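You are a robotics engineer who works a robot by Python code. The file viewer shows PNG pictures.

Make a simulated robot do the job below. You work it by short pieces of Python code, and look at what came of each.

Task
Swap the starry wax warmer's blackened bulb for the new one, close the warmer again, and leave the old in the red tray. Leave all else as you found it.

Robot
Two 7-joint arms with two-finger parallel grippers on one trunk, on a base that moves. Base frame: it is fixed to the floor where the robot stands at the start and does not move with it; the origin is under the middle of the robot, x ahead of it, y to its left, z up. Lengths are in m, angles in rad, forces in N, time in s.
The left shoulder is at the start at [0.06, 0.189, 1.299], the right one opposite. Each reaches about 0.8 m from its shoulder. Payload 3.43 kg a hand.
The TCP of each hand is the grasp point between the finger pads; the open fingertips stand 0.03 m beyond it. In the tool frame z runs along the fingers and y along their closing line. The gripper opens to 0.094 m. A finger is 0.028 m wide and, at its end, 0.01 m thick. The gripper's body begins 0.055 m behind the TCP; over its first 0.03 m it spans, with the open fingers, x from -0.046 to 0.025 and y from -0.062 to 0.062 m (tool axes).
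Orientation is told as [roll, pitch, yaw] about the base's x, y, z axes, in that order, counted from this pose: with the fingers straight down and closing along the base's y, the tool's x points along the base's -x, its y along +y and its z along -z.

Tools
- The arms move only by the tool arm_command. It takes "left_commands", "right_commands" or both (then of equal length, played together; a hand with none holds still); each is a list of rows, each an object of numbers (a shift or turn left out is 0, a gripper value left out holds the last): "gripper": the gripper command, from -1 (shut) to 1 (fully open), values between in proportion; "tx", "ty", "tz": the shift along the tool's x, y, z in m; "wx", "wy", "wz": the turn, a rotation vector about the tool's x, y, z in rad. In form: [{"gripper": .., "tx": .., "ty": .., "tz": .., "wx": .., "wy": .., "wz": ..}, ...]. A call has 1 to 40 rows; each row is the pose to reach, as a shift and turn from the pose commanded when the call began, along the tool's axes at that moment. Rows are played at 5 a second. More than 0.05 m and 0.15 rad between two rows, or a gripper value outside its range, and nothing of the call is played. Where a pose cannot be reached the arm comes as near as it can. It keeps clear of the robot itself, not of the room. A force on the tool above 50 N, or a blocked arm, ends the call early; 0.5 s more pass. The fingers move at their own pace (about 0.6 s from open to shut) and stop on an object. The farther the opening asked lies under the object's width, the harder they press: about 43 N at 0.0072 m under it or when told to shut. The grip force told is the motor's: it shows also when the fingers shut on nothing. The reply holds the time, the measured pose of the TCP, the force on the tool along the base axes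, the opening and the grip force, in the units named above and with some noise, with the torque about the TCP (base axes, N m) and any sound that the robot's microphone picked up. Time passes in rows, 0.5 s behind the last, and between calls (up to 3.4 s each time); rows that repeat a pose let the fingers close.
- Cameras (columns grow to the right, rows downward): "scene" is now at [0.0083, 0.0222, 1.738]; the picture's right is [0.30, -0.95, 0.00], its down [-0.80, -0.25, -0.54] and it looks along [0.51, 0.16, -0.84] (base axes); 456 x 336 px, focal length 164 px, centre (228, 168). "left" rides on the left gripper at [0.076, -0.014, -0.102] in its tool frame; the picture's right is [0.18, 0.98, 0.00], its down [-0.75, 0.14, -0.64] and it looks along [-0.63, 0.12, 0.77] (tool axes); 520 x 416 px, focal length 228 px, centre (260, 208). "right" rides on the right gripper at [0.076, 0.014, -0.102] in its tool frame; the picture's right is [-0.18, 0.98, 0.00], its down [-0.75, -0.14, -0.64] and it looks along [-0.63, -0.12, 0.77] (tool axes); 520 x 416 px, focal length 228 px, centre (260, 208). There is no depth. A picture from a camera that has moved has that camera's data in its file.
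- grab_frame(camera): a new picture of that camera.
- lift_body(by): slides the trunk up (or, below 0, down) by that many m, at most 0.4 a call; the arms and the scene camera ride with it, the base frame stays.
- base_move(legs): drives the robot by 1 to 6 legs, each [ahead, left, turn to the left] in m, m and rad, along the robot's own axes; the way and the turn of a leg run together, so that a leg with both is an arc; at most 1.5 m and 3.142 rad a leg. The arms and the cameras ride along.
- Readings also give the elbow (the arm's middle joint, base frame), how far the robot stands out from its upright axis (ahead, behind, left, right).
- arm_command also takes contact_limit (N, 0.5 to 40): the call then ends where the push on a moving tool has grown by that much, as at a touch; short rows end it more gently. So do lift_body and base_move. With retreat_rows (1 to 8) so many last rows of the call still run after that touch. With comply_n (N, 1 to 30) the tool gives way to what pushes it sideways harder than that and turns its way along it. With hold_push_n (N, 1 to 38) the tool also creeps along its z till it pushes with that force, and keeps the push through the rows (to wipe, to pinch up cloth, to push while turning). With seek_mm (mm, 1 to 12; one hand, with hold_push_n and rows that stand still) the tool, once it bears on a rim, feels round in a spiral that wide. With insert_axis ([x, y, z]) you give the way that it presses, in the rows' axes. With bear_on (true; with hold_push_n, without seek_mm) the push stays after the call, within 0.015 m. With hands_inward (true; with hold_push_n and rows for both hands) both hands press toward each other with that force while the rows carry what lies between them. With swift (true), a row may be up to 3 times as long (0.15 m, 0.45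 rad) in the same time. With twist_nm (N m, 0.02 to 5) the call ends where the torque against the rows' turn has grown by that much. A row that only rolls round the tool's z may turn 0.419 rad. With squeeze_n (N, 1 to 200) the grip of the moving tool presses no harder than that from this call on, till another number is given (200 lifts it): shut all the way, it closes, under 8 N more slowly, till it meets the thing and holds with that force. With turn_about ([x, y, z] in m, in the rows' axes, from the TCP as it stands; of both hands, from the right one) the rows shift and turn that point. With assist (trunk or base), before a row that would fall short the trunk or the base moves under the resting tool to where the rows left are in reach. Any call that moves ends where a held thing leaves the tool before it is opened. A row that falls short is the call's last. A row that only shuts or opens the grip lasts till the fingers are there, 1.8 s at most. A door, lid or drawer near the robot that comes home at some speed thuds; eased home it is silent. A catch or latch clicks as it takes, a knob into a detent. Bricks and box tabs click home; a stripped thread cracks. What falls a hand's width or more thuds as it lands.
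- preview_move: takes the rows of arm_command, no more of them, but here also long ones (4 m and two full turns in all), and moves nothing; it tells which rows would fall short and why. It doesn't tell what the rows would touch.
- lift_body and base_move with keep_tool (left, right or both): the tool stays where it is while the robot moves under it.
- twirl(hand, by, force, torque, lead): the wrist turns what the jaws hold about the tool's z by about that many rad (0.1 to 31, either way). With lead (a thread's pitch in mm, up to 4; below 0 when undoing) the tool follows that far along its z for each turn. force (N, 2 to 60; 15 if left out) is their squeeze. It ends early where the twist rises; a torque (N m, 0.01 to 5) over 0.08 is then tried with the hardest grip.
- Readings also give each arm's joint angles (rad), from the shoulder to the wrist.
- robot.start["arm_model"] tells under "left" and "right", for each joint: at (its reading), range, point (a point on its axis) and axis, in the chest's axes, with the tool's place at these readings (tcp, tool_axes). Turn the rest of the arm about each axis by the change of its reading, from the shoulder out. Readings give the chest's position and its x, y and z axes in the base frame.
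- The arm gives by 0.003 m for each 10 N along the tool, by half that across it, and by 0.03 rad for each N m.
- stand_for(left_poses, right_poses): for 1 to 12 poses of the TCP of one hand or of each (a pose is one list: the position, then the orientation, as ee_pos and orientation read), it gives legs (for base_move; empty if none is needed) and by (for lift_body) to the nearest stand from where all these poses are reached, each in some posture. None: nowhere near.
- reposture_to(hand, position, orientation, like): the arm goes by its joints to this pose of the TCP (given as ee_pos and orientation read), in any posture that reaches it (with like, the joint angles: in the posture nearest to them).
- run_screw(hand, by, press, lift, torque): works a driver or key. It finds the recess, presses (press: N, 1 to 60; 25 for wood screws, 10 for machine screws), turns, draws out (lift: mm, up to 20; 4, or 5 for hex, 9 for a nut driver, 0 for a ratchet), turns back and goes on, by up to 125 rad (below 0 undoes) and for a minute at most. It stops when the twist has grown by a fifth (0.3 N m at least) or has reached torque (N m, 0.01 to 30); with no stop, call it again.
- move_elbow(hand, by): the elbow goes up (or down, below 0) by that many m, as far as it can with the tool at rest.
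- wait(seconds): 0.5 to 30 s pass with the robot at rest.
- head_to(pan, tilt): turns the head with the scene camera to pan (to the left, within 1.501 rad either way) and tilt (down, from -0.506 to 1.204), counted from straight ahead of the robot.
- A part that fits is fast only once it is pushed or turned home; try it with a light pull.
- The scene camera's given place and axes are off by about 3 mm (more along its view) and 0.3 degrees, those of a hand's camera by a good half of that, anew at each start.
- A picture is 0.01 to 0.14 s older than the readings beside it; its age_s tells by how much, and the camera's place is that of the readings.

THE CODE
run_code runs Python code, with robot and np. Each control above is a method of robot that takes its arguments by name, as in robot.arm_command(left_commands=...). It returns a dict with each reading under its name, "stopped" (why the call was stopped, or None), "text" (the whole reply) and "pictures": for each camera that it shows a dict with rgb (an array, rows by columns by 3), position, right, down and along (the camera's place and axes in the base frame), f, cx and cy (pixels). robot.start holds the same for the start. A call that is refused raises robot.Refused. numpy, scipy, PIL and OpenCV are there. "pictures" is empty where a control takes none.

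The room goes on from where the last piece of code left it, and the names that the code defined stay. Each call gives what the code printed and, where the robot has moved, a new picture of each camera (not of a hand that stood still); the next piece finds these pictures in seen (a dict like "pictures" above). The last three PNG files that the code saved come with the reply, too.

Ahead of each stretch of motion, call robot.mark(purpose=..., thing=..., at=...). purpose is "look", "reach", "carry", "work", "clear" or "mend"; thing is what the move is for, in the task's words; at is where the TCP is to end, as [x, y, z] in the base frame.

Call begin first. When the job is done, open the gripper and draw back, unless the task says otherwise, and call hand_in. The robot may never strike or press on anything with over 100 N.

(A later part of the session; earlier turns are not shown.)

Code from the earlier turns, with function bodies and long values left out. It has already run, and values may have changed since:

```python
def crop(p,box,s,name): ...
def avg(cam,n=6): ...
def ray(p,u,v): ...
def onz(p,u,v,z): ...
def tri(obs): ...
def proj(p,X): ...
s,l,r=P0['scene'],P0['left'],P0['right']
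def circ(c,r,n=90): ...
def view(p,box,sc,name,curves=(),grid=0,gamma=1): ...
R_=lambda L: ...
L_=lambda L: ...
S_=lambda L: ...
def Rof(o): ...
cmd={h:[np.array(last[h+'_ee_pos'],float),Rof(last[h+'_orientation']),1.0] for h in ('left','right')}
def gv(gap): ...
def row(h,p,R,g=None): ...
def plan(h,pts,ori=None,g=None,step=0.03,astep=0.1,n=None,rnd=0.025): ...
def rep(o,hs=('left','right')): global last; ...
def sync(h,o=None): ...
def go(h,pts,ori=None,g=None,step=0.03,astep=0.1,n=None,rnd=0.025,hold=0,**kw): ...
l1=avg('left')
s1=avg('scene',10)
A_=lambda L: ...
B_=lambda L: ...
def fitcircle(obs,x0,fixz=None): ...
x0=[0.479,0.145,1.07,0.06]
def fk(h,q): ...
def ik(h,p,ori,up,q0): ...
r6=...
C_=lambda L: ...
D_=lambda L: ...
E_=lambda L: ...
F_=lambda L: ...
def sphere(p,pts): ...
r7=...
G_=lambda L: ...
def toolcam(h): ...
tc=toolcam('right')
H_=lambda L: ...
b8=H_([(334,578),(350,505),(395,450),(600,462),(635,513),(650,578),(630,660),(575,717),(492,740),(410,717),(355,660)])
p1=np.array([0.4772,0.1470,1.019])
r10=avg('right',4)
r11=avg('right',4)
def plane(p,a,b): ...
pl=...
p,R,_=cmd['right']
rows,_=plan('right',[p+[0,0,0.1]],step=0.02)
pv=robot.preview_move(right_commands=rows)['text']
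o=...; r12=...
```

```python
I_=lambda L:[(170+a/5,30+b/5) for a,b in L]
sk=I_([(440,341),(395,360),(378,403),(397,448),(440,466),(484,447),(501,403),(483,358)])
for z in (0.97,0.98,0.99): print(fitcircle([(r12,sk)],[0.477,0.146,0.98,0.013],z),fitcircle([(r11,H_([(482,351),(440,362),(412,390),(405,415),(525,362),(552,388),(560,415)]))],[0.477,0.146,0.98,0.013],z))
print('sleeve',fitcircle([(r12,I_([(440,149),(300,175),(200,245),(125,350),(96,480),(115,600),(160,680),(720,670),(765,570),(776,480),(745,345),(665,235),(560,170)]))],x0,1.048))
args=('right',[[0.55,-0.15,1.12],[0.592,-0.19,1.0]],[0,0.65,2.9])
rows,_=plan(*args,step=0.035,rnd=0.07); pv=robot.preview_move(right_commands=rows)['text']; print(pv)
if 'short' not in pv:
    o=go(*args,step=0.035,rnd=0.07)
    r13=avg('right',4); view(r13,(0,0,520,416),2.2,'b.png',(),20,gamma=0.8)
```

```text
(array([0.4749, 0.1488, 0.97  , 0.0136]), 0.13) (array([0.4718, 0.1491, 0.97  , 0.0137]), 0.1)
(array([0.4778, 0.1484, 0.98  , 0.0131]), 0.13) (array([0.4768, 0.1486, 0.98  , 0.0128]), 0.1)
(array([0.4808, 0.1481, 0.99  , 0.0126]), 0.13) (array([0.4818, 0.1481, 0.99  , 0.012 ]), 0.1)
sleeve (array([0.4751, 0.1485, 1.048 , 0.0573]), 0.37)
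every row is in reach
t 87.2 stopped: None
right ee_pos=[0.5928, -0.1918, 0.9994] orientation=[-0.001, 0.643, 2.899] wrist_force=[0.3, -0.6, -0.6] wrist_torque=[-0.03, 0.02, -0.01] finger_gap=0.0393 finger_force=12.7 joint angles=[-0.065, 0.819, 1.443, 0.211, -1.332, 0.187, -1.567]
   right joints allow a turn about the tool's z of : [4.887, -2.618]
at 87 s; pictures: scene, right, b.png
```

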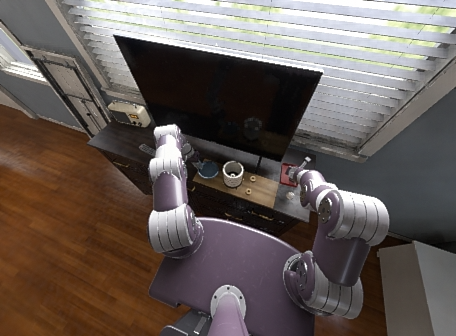

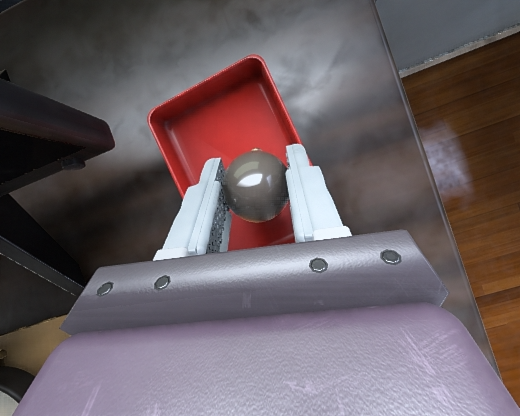

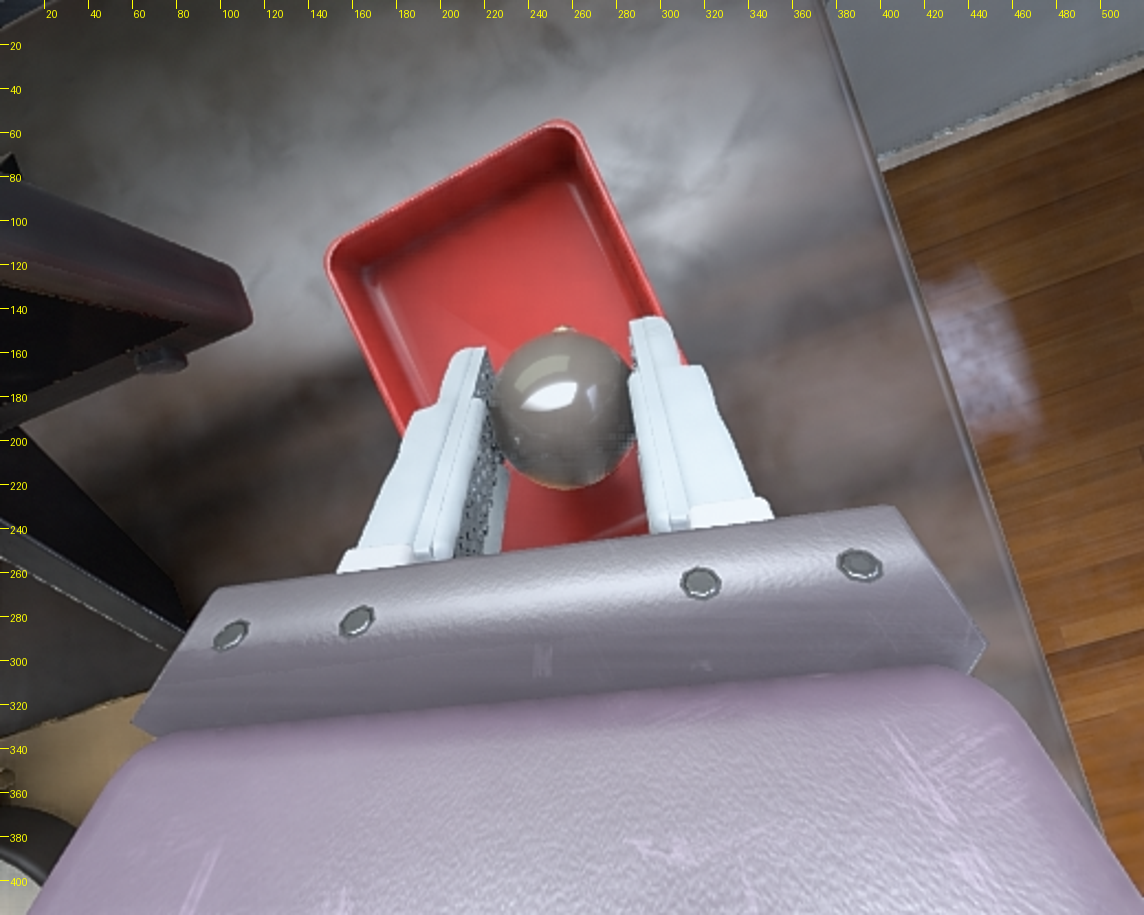

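```python
print([onz(r13,u/2.2,v/2.2,0.94).round(3) for u,v in [(328,250),(570,120),(402,438),(660,315)]], tri([(r13,329/2.2,250/2.2),(l1,243/2.2,376/2.2)]))
rows,_=plan('right',[[0.597,-0.187,0.951]],step=0.012); pv=robot.preview_move(right_commands=rows)['text']; print(pv)
if 'short' not in pv:
    o=go('right',[[0.597,-0.187,0.951]],step=0.012,contact_limit=3)
    r14=avg('right',4); view(r14,(100,20,420,280),3.5,'b.png',(),20,gamma=0.8)
    s14=avg('scene',6); view(s14,(260,140,340,220),12,'a.png',(),10,gamma=0.8)
```

```text
[array([ 0.697, -0.123,  0.94 ]), array([ 0.7  , -0.227,  0.94 ]), array([ 0.618, -0.122,  0.94 ]), array([ 0.622, -0.231,  0.94 ])] (array([ 0.6932, -0.1259,  0.9455]), [0.0002, 0.0002])
every row is in reach
t 89.8 stopped: stopped in row 6 (right hand): the force on the tool changed by as much as was asked; the commanded pose now lies on the row's line, as far along as the tool got
right ee_pos=[0.5982, -0.1861, 0.9568] orientation=[-0.004, 0.653, 2.897] wrist_force=[0.2, -0.2, 2.0] wrist_torque=[-0.03, -0.03, 0.01] finger_gap=0.0393 finger_force=13.1 joint angles=[-0.075, 1.079, 1.312, 0.094, -1.429, 0.19, -1.457]
   right joints allow a turn about the tool's z of : [4.538, -2.618]
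   stopped in row 6 (right hand) : the force on the tool changed by as much as was asked; the commanded pose now lies on the row's line, as far along as the tool got
at 90 s; pictures: scene, right, b.png, a.png
```

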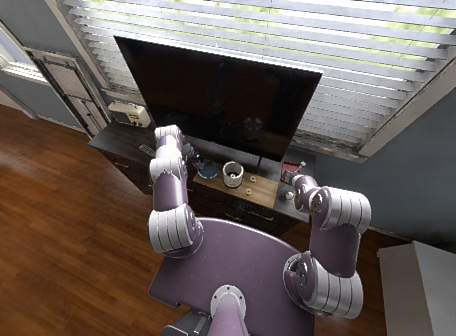

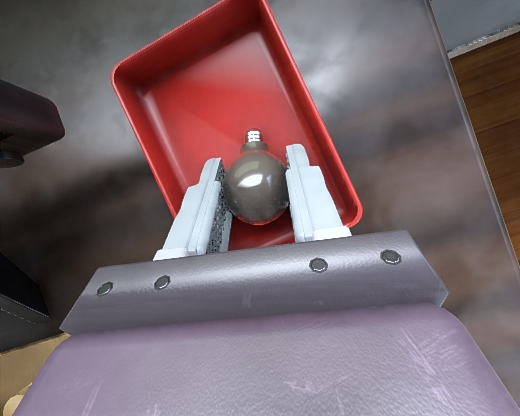

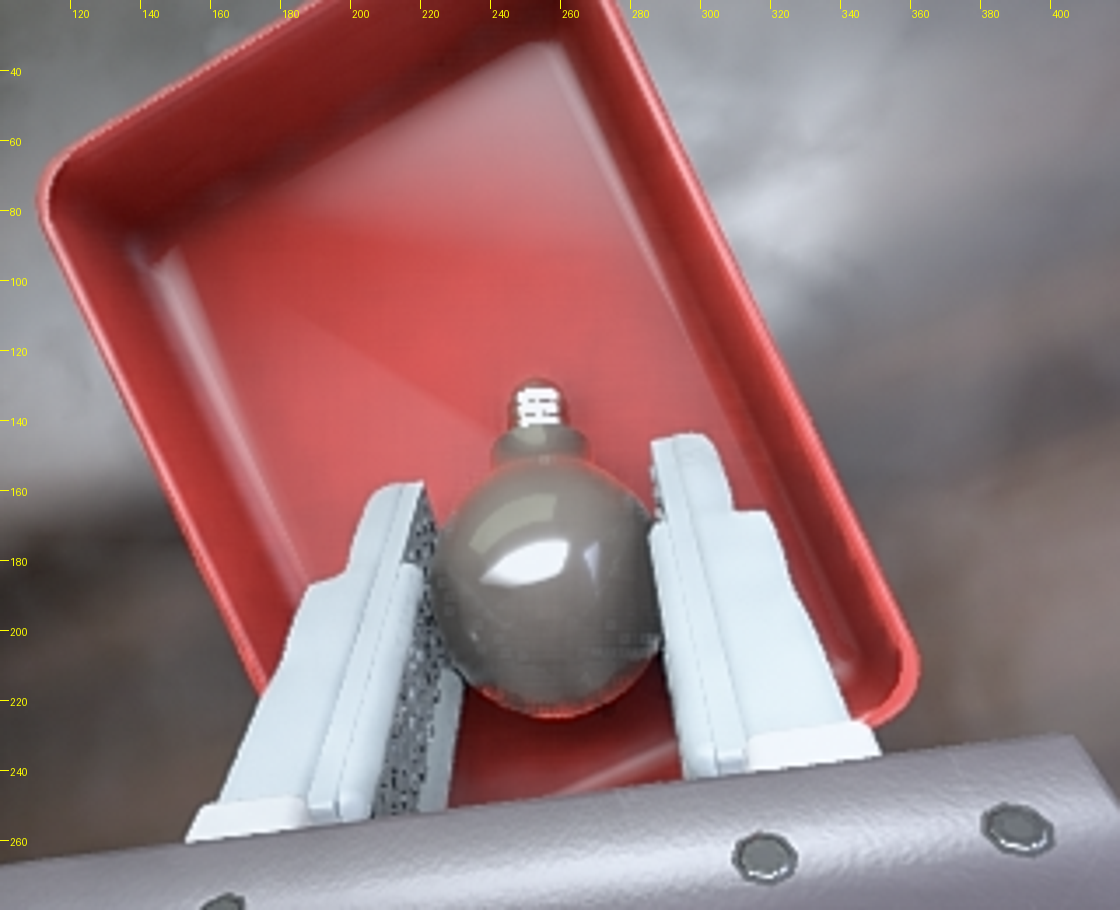

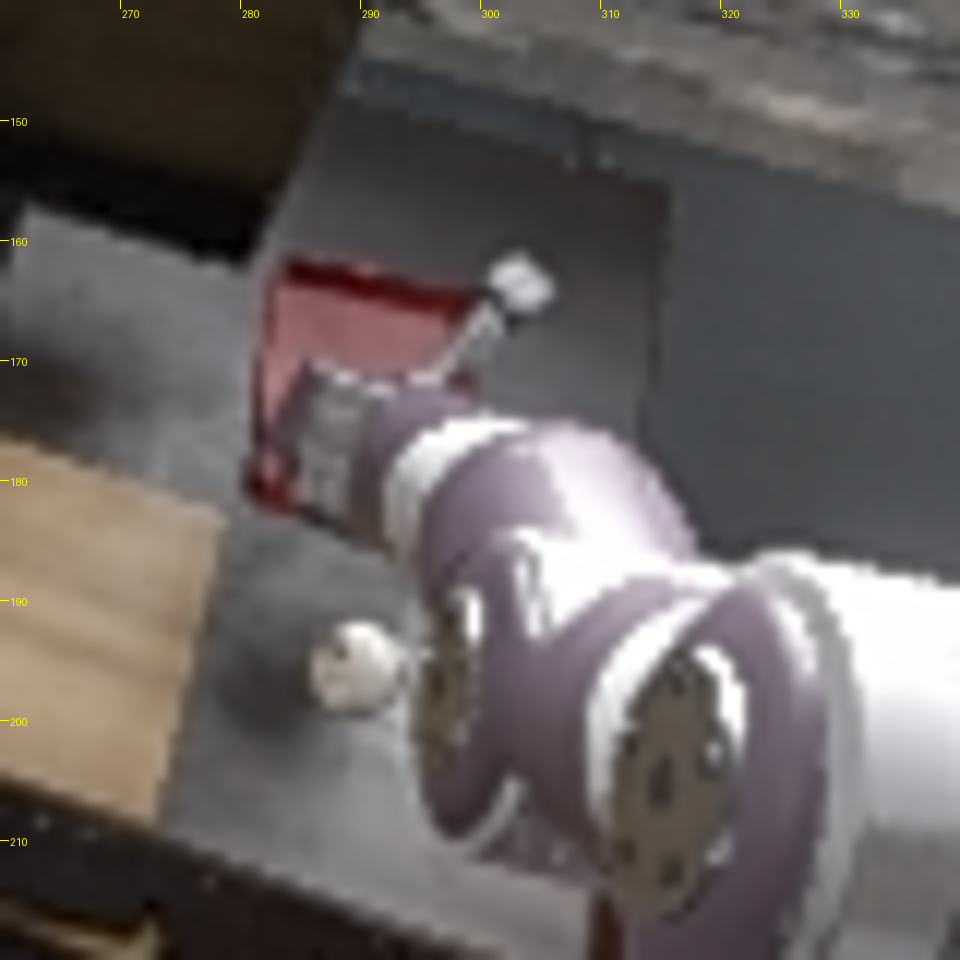

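```python
robot.mark(purpose='clear',thing='blackened bulb',at=[0.57,-0.187,1.04])
p,R,_=cmd['right']
o=robot.arm_command(right_commands=[dict(gripper=gv(0.046)),dict(gripper=gv(0.052)),dict(gripper=gv(0.052))]); cmd['right'][2]=gv(0.052); rep(o,('right',))
r15=avg('right',1); view(r15,(100,20,420,280),2.5,'a.png',(),20,gamma=0.8)
args=('right',[[0.58,-0.186,1.05],[0.469,-0.2,1.055]],[0,0,2.7],gv(0.07))
rows,_=plan(*args,step=0.03,rnd=0.05); print(robot.preview_move(right_commands=rows)['text'])
print(tri([(s14,260+355/12,140+666/12),(l1,23,21)]),tri([(s14,260+355/12,140+666/12),(s1,295.3,189.2),(l1,23,21)]))
```

```text
t 90.8 stopped: None
right ee_pos=[0.5972, -0.1853, 0.9571] orientation=[0.003, 0.65, 2.9] wrist_force=[0.1, 0.1, 0.3] wrist_torque=[-0.03, -0.02, 0.0] finger_gap=0.0523 finger_force=0.0 joint angles=[-0.077, 1.077, 1.312, 0.098, -1.429, 0.192, -1.457]
   left_mean force : [0.06, 0.05, -1.69]
   right_mean force : [0.12, 0.08, 0.45]
   right joints allow a turn about the tool's z of : [4.538, -2.618]
every row is in reach
(array([ 0.4668, -0.196 ,  0.959 ]), [0.0017, 0.0017]) (array([ 0.4671, -0.1984,  0.9576]), [0.0026, 0.002, 0.0016])
at 91 s; pictures: scene, right, a.png
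```

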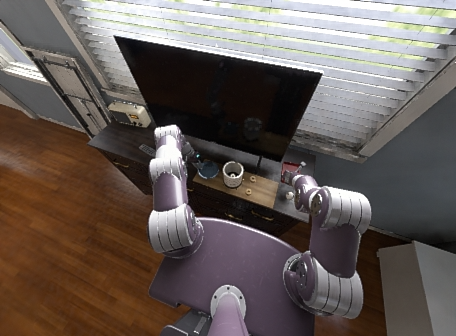

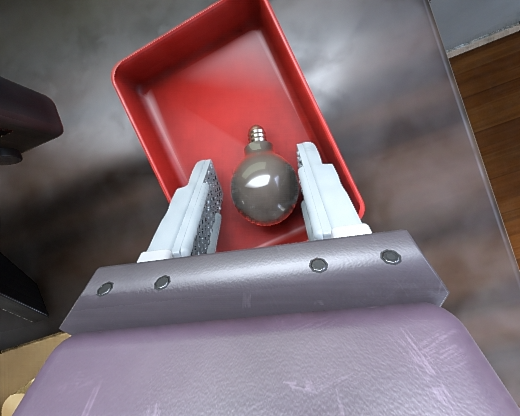

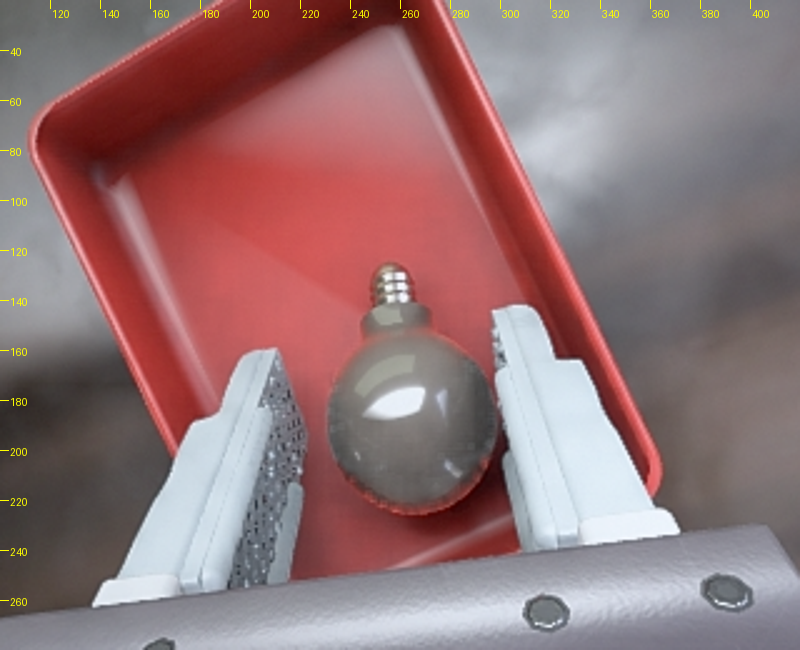

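```python
robot.mark(purpose='reach',thing='new bulb',at=[0.468,-0.199,0.965])
o=go('right',[[0.578,-0.185,1.05],[0.468,-0.199,1.045]],[0,0,2.7],gv(0.062),step=0.028,rnd=0.05)
r16=avg('right',6); view(r16,(170,30,350,240),5,'b.png',(),10)
```

```text
t 93.1 stopped: None
right ee_pos=[0.4671, -0.2011, 1.0461] orientation=[-0.001, 0.003, 2.706] wrist_force=[0.2, -0.6, -0.2] wrist_torque=[-0.04, 0.02, 0.04] finger_gap=0.0623 finger_force=0.0 joint angles=[0.033, 1.007, 0.115, 1.724, 0.0, 0.29, -2.737]
   right joints allow a turn about the tool's z of : [5.76, -0.175]
at 93 s; pictures: scene, right, b.png
```

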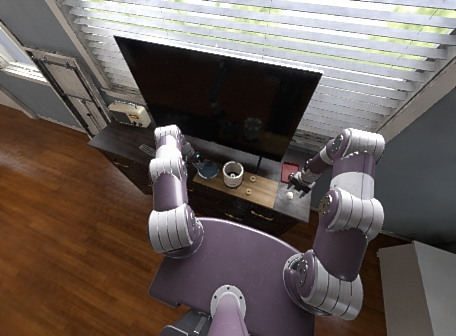

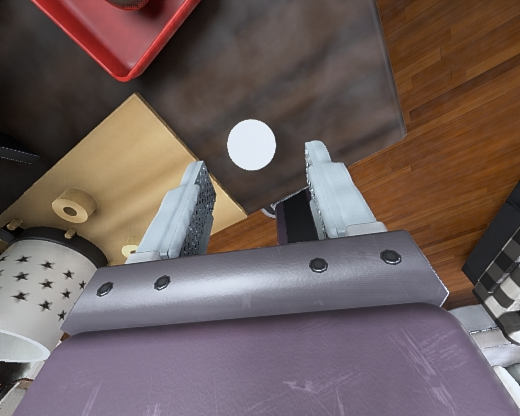

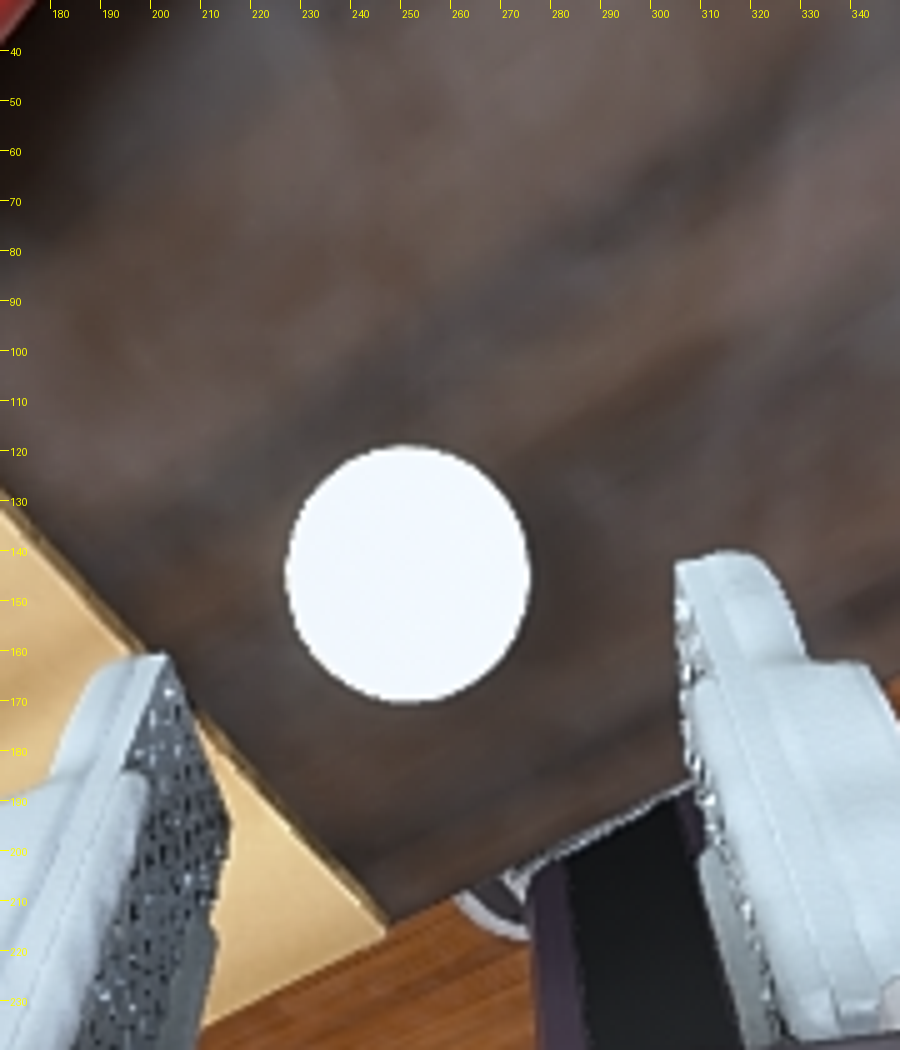

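```python
from scipy.ndimage import map_coordinates
def edge(p,c,r0,r1,angs=None):
    g=np.asarray(p['rgb']).mean(2); out=[]
    for a_ in (np.linspace(0,2*np.pi,36,endpoint=False) if angs is None else np.radians(angs)):
        rs=np.arange(r0,r1,0.1); u=c[0]+rs*np.cos(a_); v=c[1]+rs*np.sin(a_)
        pr_=map_coordinates(g,[v-0.5,u-0.5],order=3); i=np.gradient(pr_).argmin(); out.append((u[i],v[i]))
    return out
b16=edge(r16,(251.6,144.8),20,30)
o_,n_,sn,e=sphere(r16,b16);print(np.abs(e).max())
ot,nt,_,_=sphere(tc,b16)
for rr_ in (0.02,0.021,0.022,0.0225): print(rr_,(o_+n_*rr_/sn).round(4),(ot+nt*rr_/sn).round(4))
uv=proj(r16,o_+n_); print(tri([(r16,*uv),(l1,23,21)]),tri([(r16,*uv),(s1,295.3,189.2),(s14,260+355/12,140+666/12)]))
print('board corner',tri([(r16,247.5,216),(r,189,132.5)]))
bo=I_([(440,965),(380,948),(335,912),(505,948),(555,912),(585,865),(290,700),(330,648),(380,614),(510,620),(560,660)])
ot,nt,sn,e=sphere(tc,bo); print('old held',(ot+nt*0.02/sn).round(4),e)
```

```text
0.53
0.02 [ 0.4681 -0.1939  0.9707] [-0.0022 -0.0078  0.0742]
0.021 [ 0.465  -0.1913  0.9618] [-0.0061 -0.0089  0.083 ]
0.022 [ 0.4619 -0.1887  0.953 ] [-0.01   -0.01    0.0918]
0.0225 [ 0.4604 -0.1874  0.9486] [-0.012  -0.0106  0.0962]
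(array([ 0.4665, -0.1915,  0.9632]), [0.001, 0.001]) (array([ 0.4638, -0.195 ,  0.9639]), [0.0036, 0.0037, 0.0013])
board corner (array([ 0.3774, -0.1198,  0.927 ]), [0.0019, 0.0019])
old held [ 0.0017 -0.0013  0.0074] [ 1.57  0.29 -1.52  0.67 -0.18 -1.36 -0.55 -0.09  0.86  0.57 -0.4 ]
at 93 s; pictures: none, as the robot has not moved
```

```python
p,R,_=cmd['right']
o=go('right',[p+R@[-0.005,-0.0066,0.02],p+R@[-0.005,-0.0066,0.071]],g=gv(0.056),step=0.02)
r17=avg('right',6); view(r17,(170,100,350,270),5.5,'b.png',(),10)
b17=edge(r17,(257,188),26,42,list(range(-130,-40,10))+list(range(40,140,10))+[-20,-10,0,10,20,160,200,210])
ot,nt,sn,e=sphere(tc,b17); print((ot+nt*0.02/sn).round(4),e)
ot,nt,sn,e=sphere(tc,b8); print('old, before closing',(ot+nt*0.02/sn).round(4))
```

```text
t 94.6 stopped: None
right ee_pos=[0.4648, -0.194, 0.9723] orientation=[0.005, 0.0, 2.696] wrist_force=[-0.7, -0.1, 0.3] wrist_torque=[-0.02, -0.02, 0.0] finger_gap=0.0563 finger_force=0.1 joint angles=[0.014, 1.206, 0.148, 1.571, -0.009, 0.216, -2.7]
   right joints allow a turn about the tool's z of : [5.76, -0.349]
[ 0.0029 -0.0016  0.0031] [ 0.1   0.04  0.23  0.21  0.43  0.43  0.5   0.24  0.14 -0.04  0.14  0.27
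  0.33  0.35  0.61  0.23  0.1  -0.08 -0.22 -0.45 -0.67 -0.62 -0.49 -0.15
 -0.67 -0.52 -0.51]
old, before closing [ 0.002  -0.0004  0.0046]
at 95 s; pictures: scene, right, b.png
```

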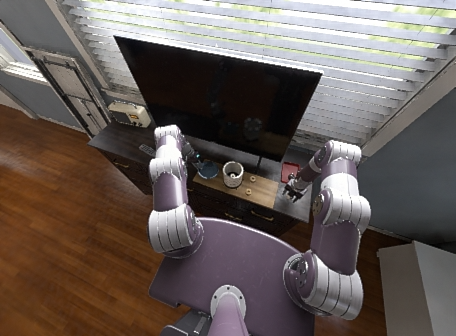

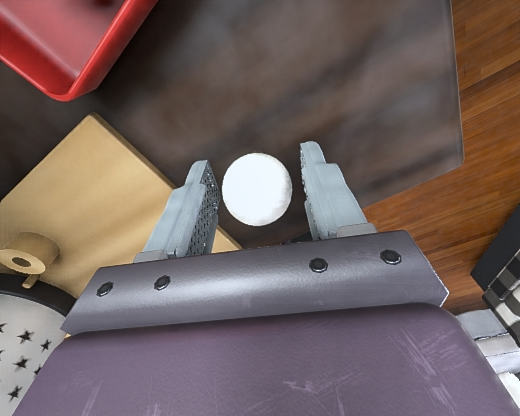

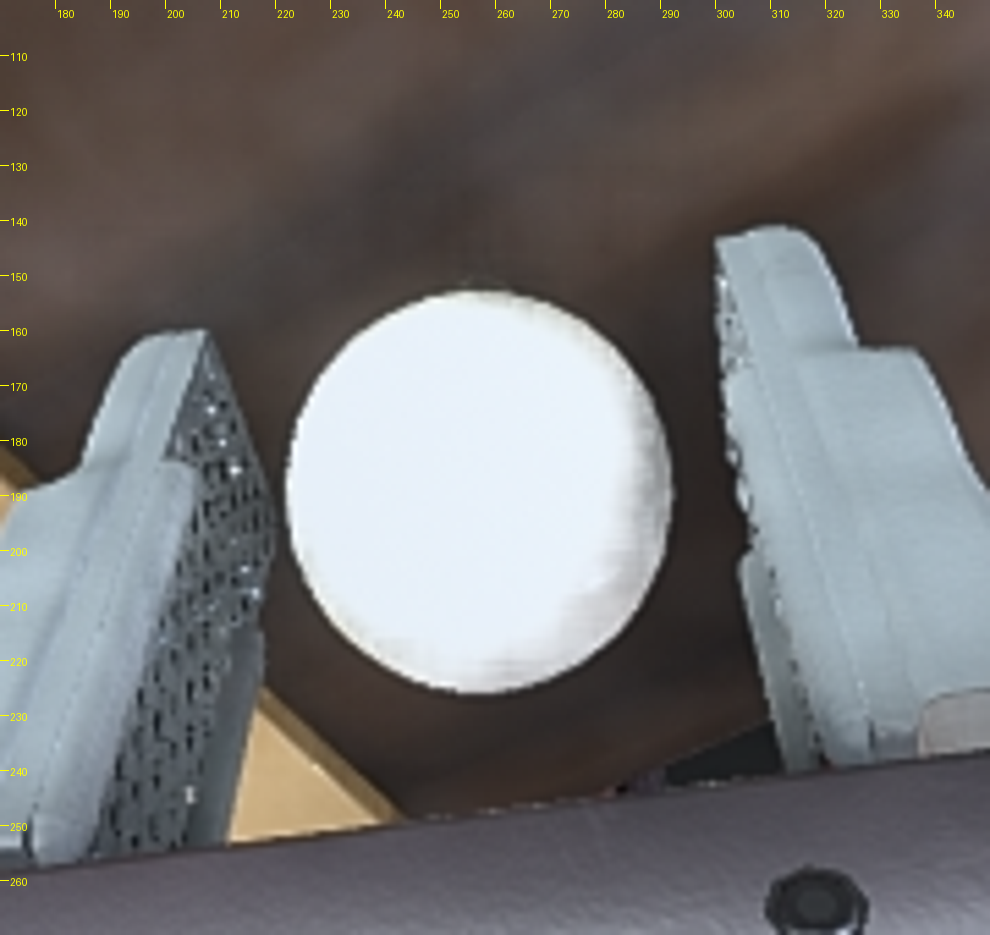

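```python
o=robot.arm_command(right_commands=[dict(gripper=gv(0.047))]+[dict(gripper=-1)]*5,squeeze_n=16); cmd['right'][2]=-1; rep(o,('right',))
new_grasp=(np.array(o['right_ee_pos']),np.array(o['right_orientation']))
r18=avg('right',4); view(r18,(170,100,350,270),5.5,'b.png',(),10)
```

```text
t 97.2 stopped: None
right ee_pos=[0.4645, -0.194, 0.9724] orientation=[0.003, -0.002, 2.702] wrist_force=[-0.4, -1.3, 0.8] wrist_torque=[0.02, -0.01, 0.05] finger_gap=0.0393 finger_force=12.6 joint angles=[0.014, 1.204, 0.15, 1.571, -0.002, 0.216, -2.716]
   left_mean force : [0.04, -0.09, -1.86]
   right_mean force : [-0.1, -0.04, 0.05]
   right joints allow a turn about the tool's z of : [5.76, -0.349]
at 97 s; pictures: scene, right, b.png
```

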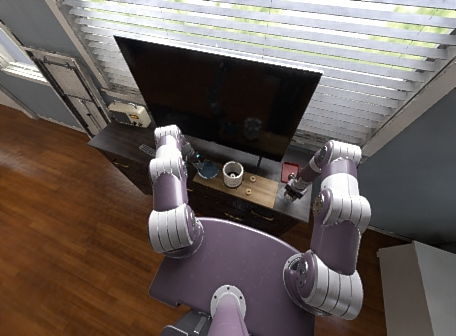

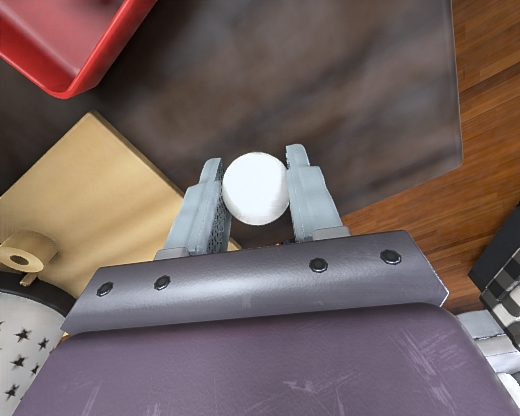

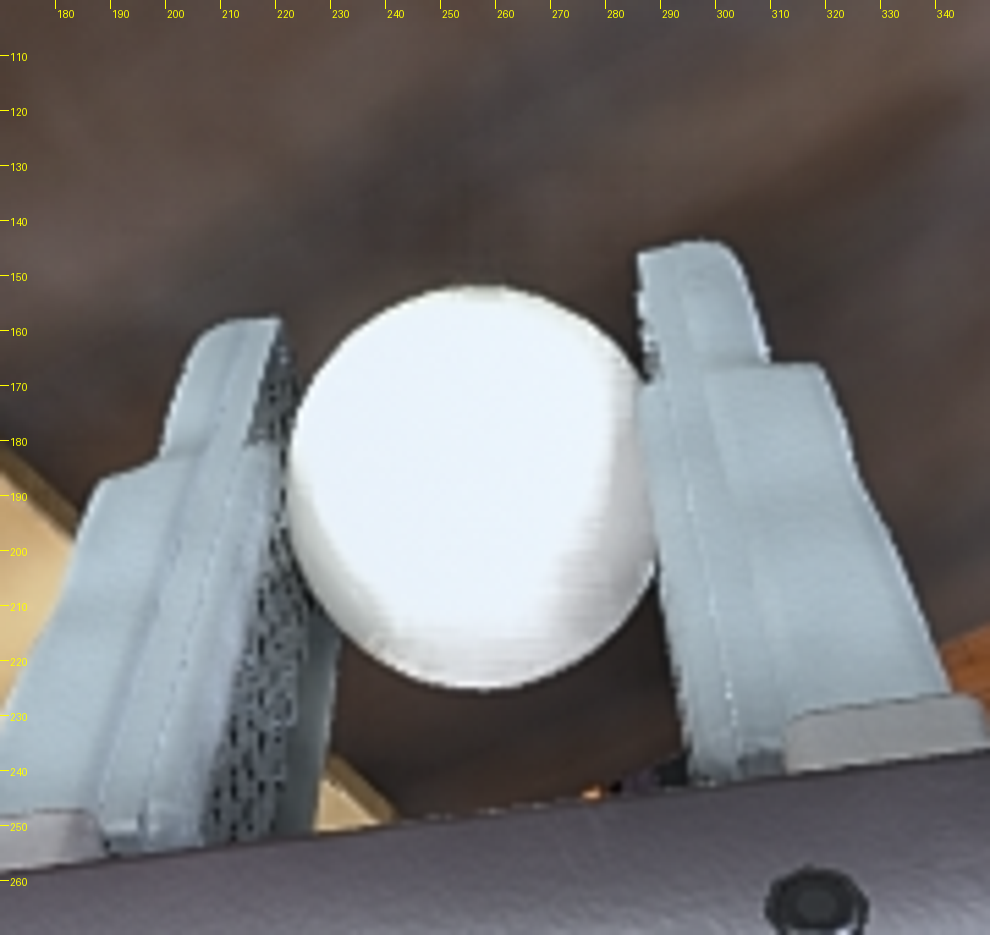

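```python
robot.mark(purpose='carry',thing='new bulb',at=[0.477,0.146,1.028])
p,R,_=cmd['right']
args=('right',[p+[0,0,0.07],[0.472,0.0,1.133],[0.477,0.1458,1.133]],[0,0,3.257])
rows,_=plan(*args,step=0.032,rnd=0.05); pv=robot.preview_move(right_commands=rows)['text']; print(pv)
if 'short' not in pv:
    o=go(*args,step=0.032,rnd=0.05)
    r19=avg('right',6); view(r19,(170,30,350,240),5,'b.png',(),10,gamma=0.7)
    s19=avg('scene',8); view(s19,(205,130,265,195),14,'a.png',(),10,gamma=0.8)
```

```text
every row is in reach
t 101.1 stopped: None
right ee_pos=[0.4748, 0.1457, 1.1323] orientation=[0.003, -0.006, -3.03] wrist_force=[0.1, 0.9, -1.0] wrist_torque=[0.02, -0.02, -0.03] finger_gap=0.0393 finger_force=13.1 joint angles=[-0.677, 1.15, -0.063, 1.187, 0.0, 0.873, -2.576]
   right joints allow a turn about the tool's z of : [5.585, -0.349]
at 101 s; pictures: scene, right, b.png, a.png
```

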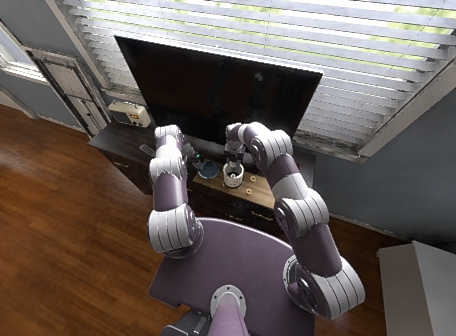

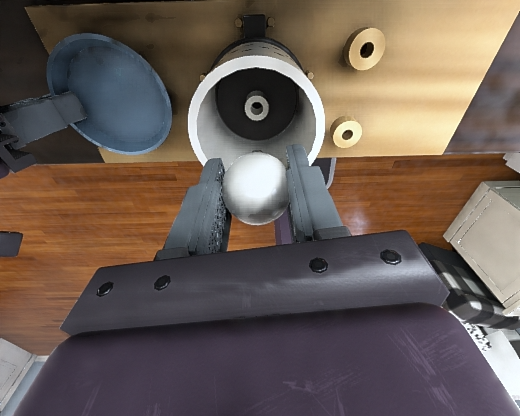

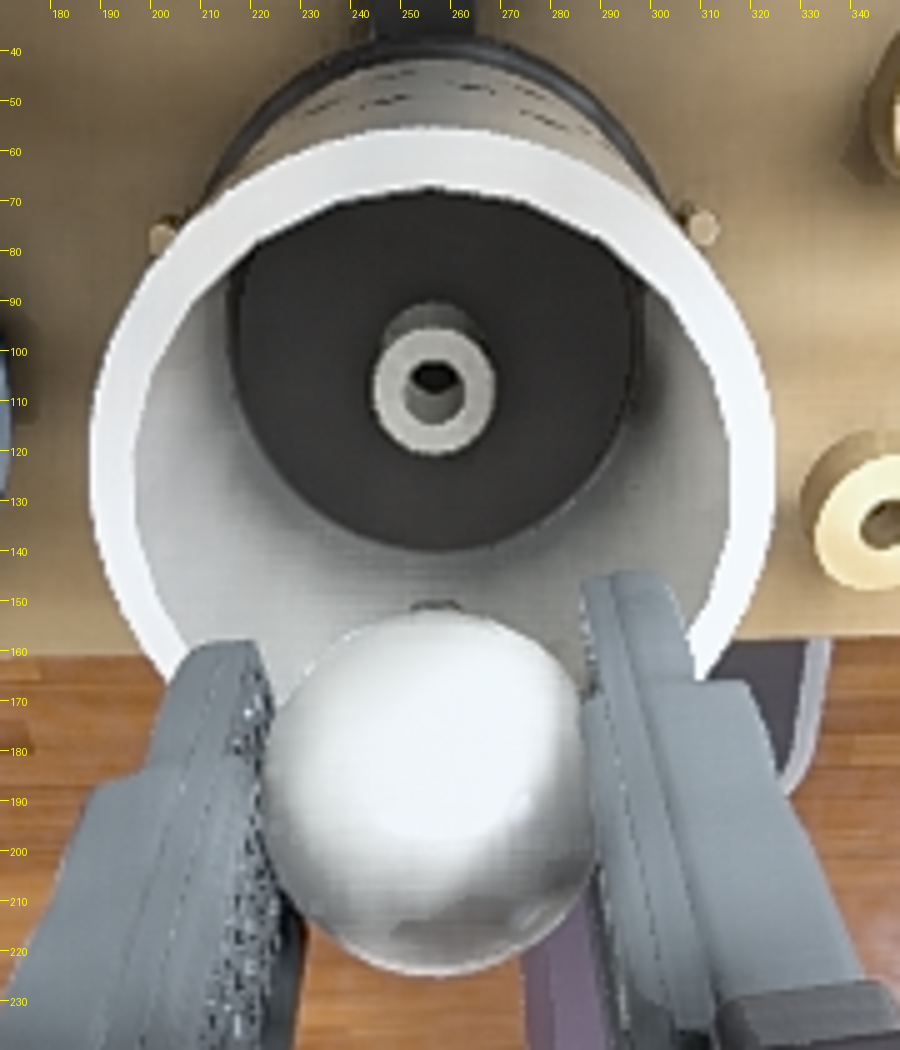

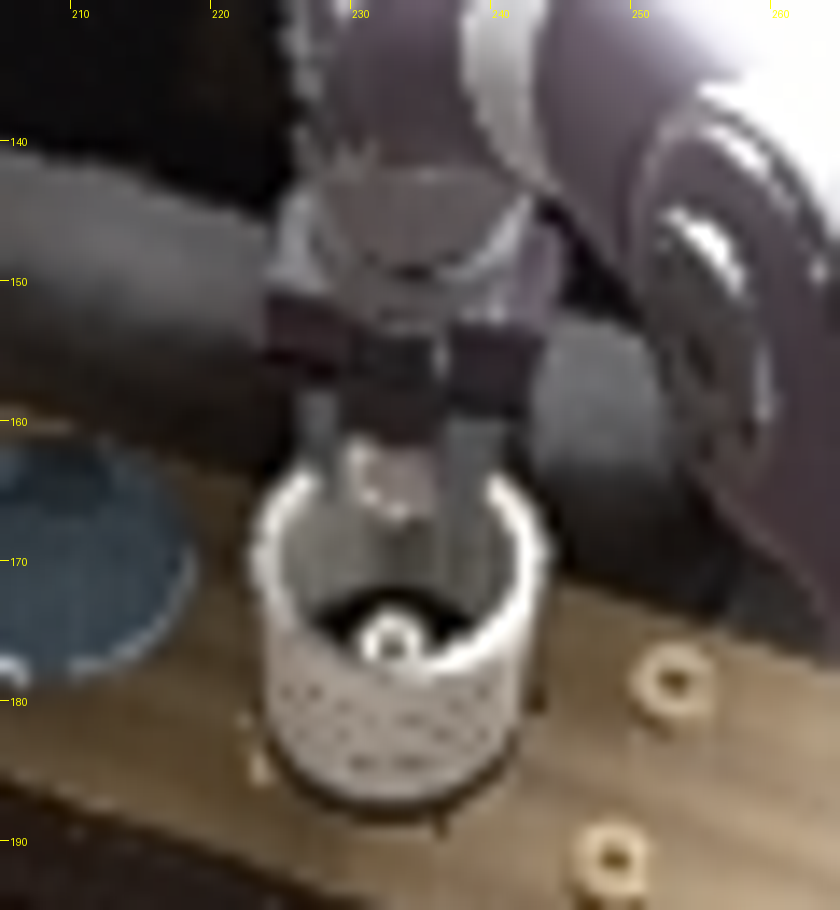

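```python
o=go('right',[[0.479,0.1463,1.11],[0.4792,0.1463,1.046]],step=0.02)
r20=avg('right',6)
view(r20,(225,115,290,175),14,'a.png',(),5,gamma=0.7); view(r11,(225,115,290,175),14,'b.png',(),5,gamma=0.7)
```

```text
t 103.0 stopped: None
right ee_pos=[0.4781, 0.1439, 1.0455] orientation=[0.003, 0.002, -3.029] wrist_force=[0.4, -0.3, 0.2] wrist_torque=[-0.01, 0.0, -0.04] finger_gap=0.0393 finger_force=13.0 joint angles=[-0.672, 1.342, -0.026, 1.052, -0.005, 0.773, -2.578]
   right joints allow a turn about the tool's z of : [5.585, -0.349]
at 103 s; pictures: scene, right, a.png, b.png
```

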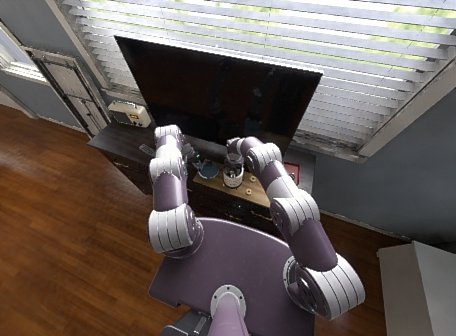

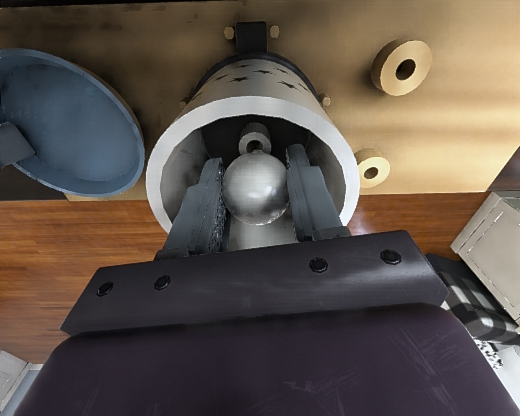

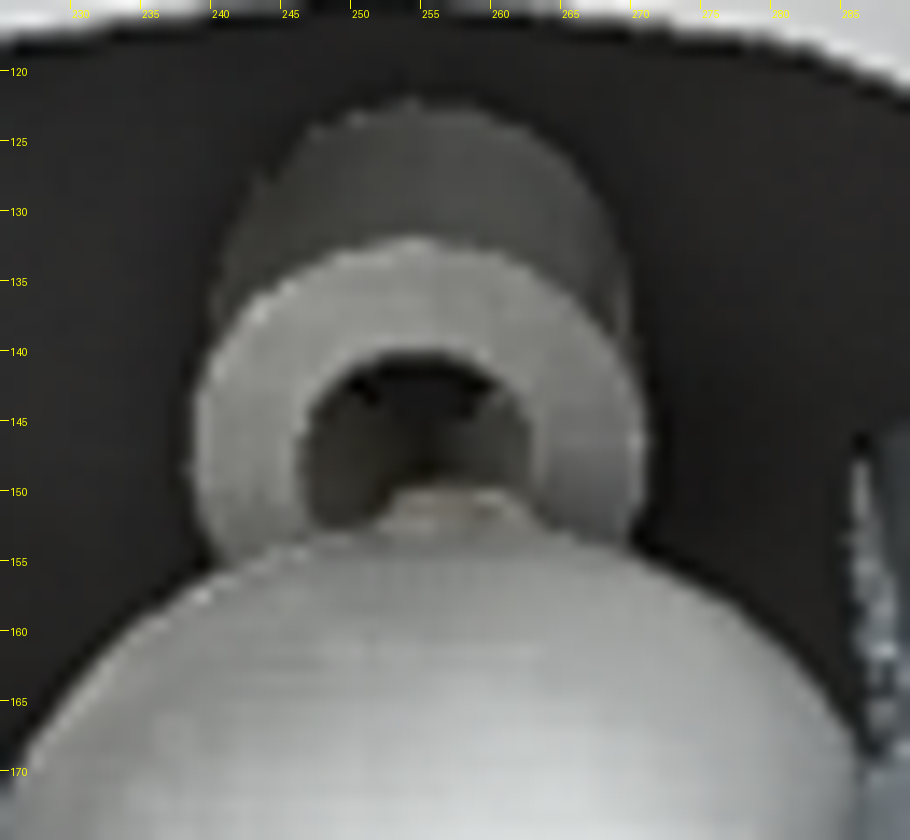

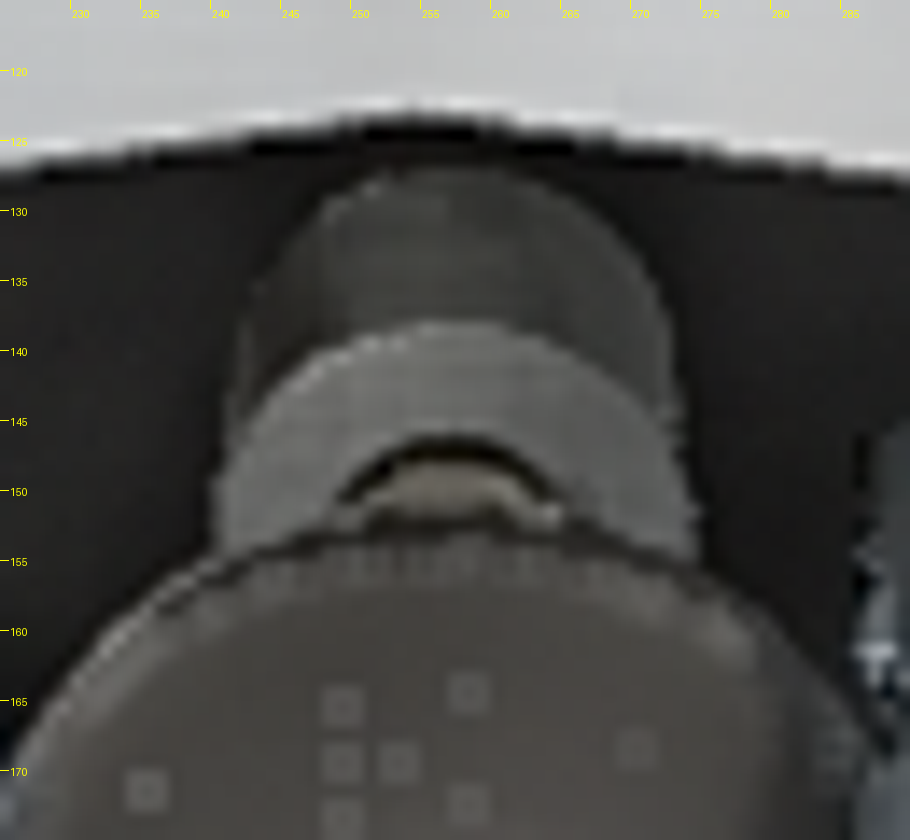

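```python
J_=lambda L:[(225+a/14,115+b/14) for a,b in L]
k20=J_([(415,238),(310,266),(230,340),(192,450),(210,550),(520,266),(605,340),(648,445),(632,530)])
k11=J_([(450,321),(340,345),(255,410),(214,510),(560,350),(650,415),(698,520)])
xt=[0.001,0.001,0.05,0.013]
print('old',fitcircle([(tc,k11)],xt,0.0506),'new',fitcircle([(tc,k20)],xt,0.0635))
print('foot old',onz(tc,257,147.8,0.054),'new',onz(tc,257.4,149.5,0.054),onz(tc,257.4,149.5,0.052))
print(r11['position'],r20['position'],r11['along'],r20['along'])
```

```text
old (array([ 0.0005, -0.0023,  0.0506,  0.0128]), 0.16) new (array([-0.0001, -0.0045,  0.0635,  0.0127]), 0.2)
foot old [ 0.0043836  -0.00185138  0.054     ] new [ 0.00301803 -0.00182031  0.054     ] [ 0.0039537  -0.00161749  0.052     ]
[0.5539 0.1409 1.1341] [0.5563 0.1377 1.148 ] [-0.6393  0.0462 -0.7675] [-0.6388  0.0449 -0.768 ]
at 103 s; pictures: none, as the robot has not moved
```

```python
p,R,_=cmd['right']
rows=[row('right',p+R@[0.0005,-0.0023,z],R) for z in (0.002,0.005,0.008,0.011,0.0135,0.016,0.018,0.0195,0.021,0.0225)]
o=robot.arm_command(right_commands=rows,contact_limit=2.5); rep(o,('right',)); sync('right')
r21=avg('right',6)
view(r21,(225,115,290,175),14,'a.png',(),5,gamma=0.7); view(r21,(150,60,370,280),4.5,'b.png',(),10,gamma=0.7)
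```

```text
t 105.2 stopped: stopped in row 8 (right hand): the force on the tool changed by as much as was asked; the commanded pose now lies on the row's line, as far along as the tool got
right ee_pos=[0.4778, 0.1466, 1.0277] orientation=[0.002, -0.007, -3.031] wrist_force=[-0.8, -1.2, 0.5] wrist_torque=[-0.01, -0.02, 0.01] finger_gap=0.0393 finger_force=13.0 joint angles=[-0.675, 1.398, -0.03, 0.998, 0.003, 0.777, -2.58]
   right joints allow a turn about the tool's z of : [5.585, -0.349]
   stopped in row 8 (right hand) : the force on the tool changed by as much as was asked; the commanded pose now lies on the row's line, as far along as the tool got
at 105 s; pictures: scene, right, a.png, b.png
```

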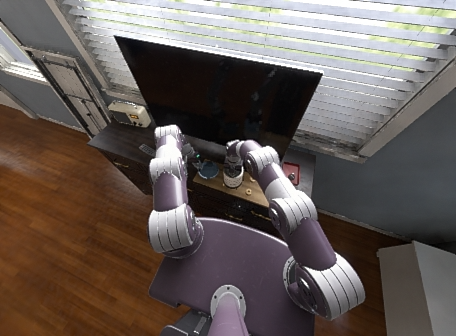

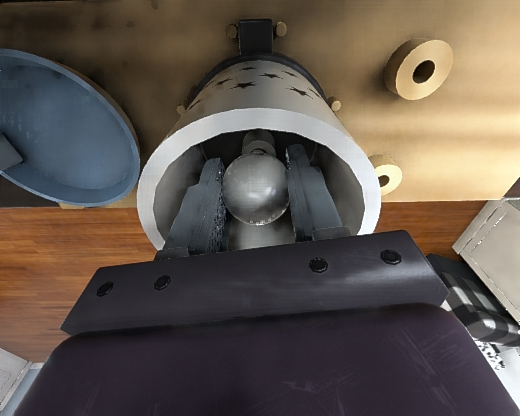

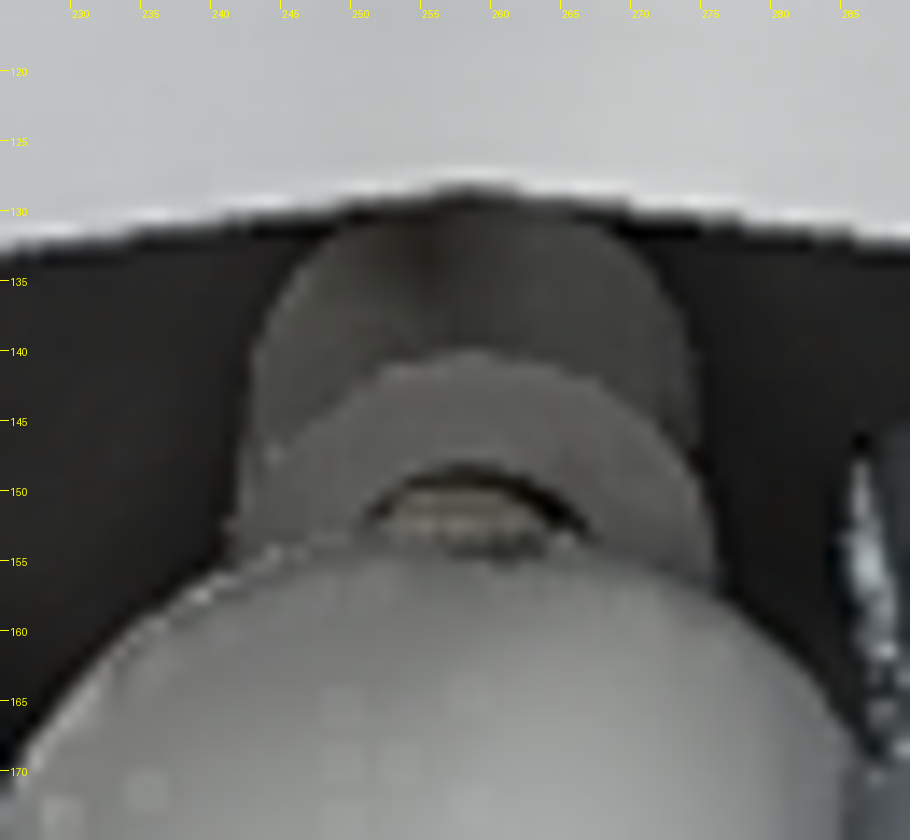

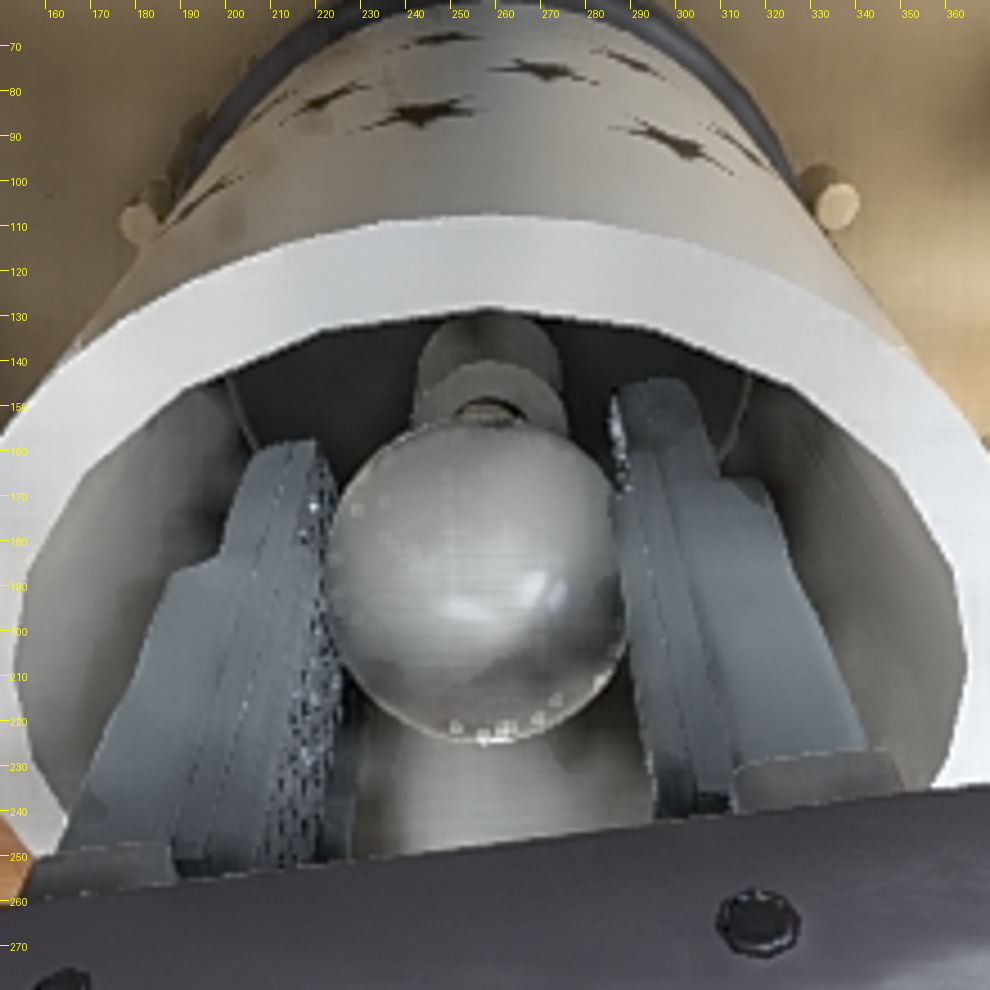

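```python
robot.mark(purpose='work',thing='new bulb',at=[0.477,0.146,1.019])
rows=[dict(wz=float(w)) for w in [0,0,0.1,0.3]+list(np.arange(0.55,4.81,0.25))]
o=robot.arm_command(right_commands=rows,hold_push_n=2.5,twist_nm=0.15); rep(o,('right',)); sync('right')
r22=avg('right',6)
view(r22,(225,115,290,175),14,'a.png',(),5,gamma=0.7); view(r22,(150,60,370,280),4.5,'b.png',(),10,gamma=0.7)
```

```text
t 110.1 stopped: None
right ee_pos=[0.4785, 0.1471, 1.0236] orientation=[0.0, -0.002, -1.544] wrist_force=[0.5, -0.9, 0.9] wrist_torque=[0.0, -0.07, 0.06] finger_gap=0.0393 finger_force=13.6 joint angles=[-0.677, 1.375, 0.052, 0.935, 0.0, 0.778, 2.222]
   right joints allow a turn about the tool's z of : [0.698, -5.236]
at 110 s; pictures: scene, right, a.png, b.png
```

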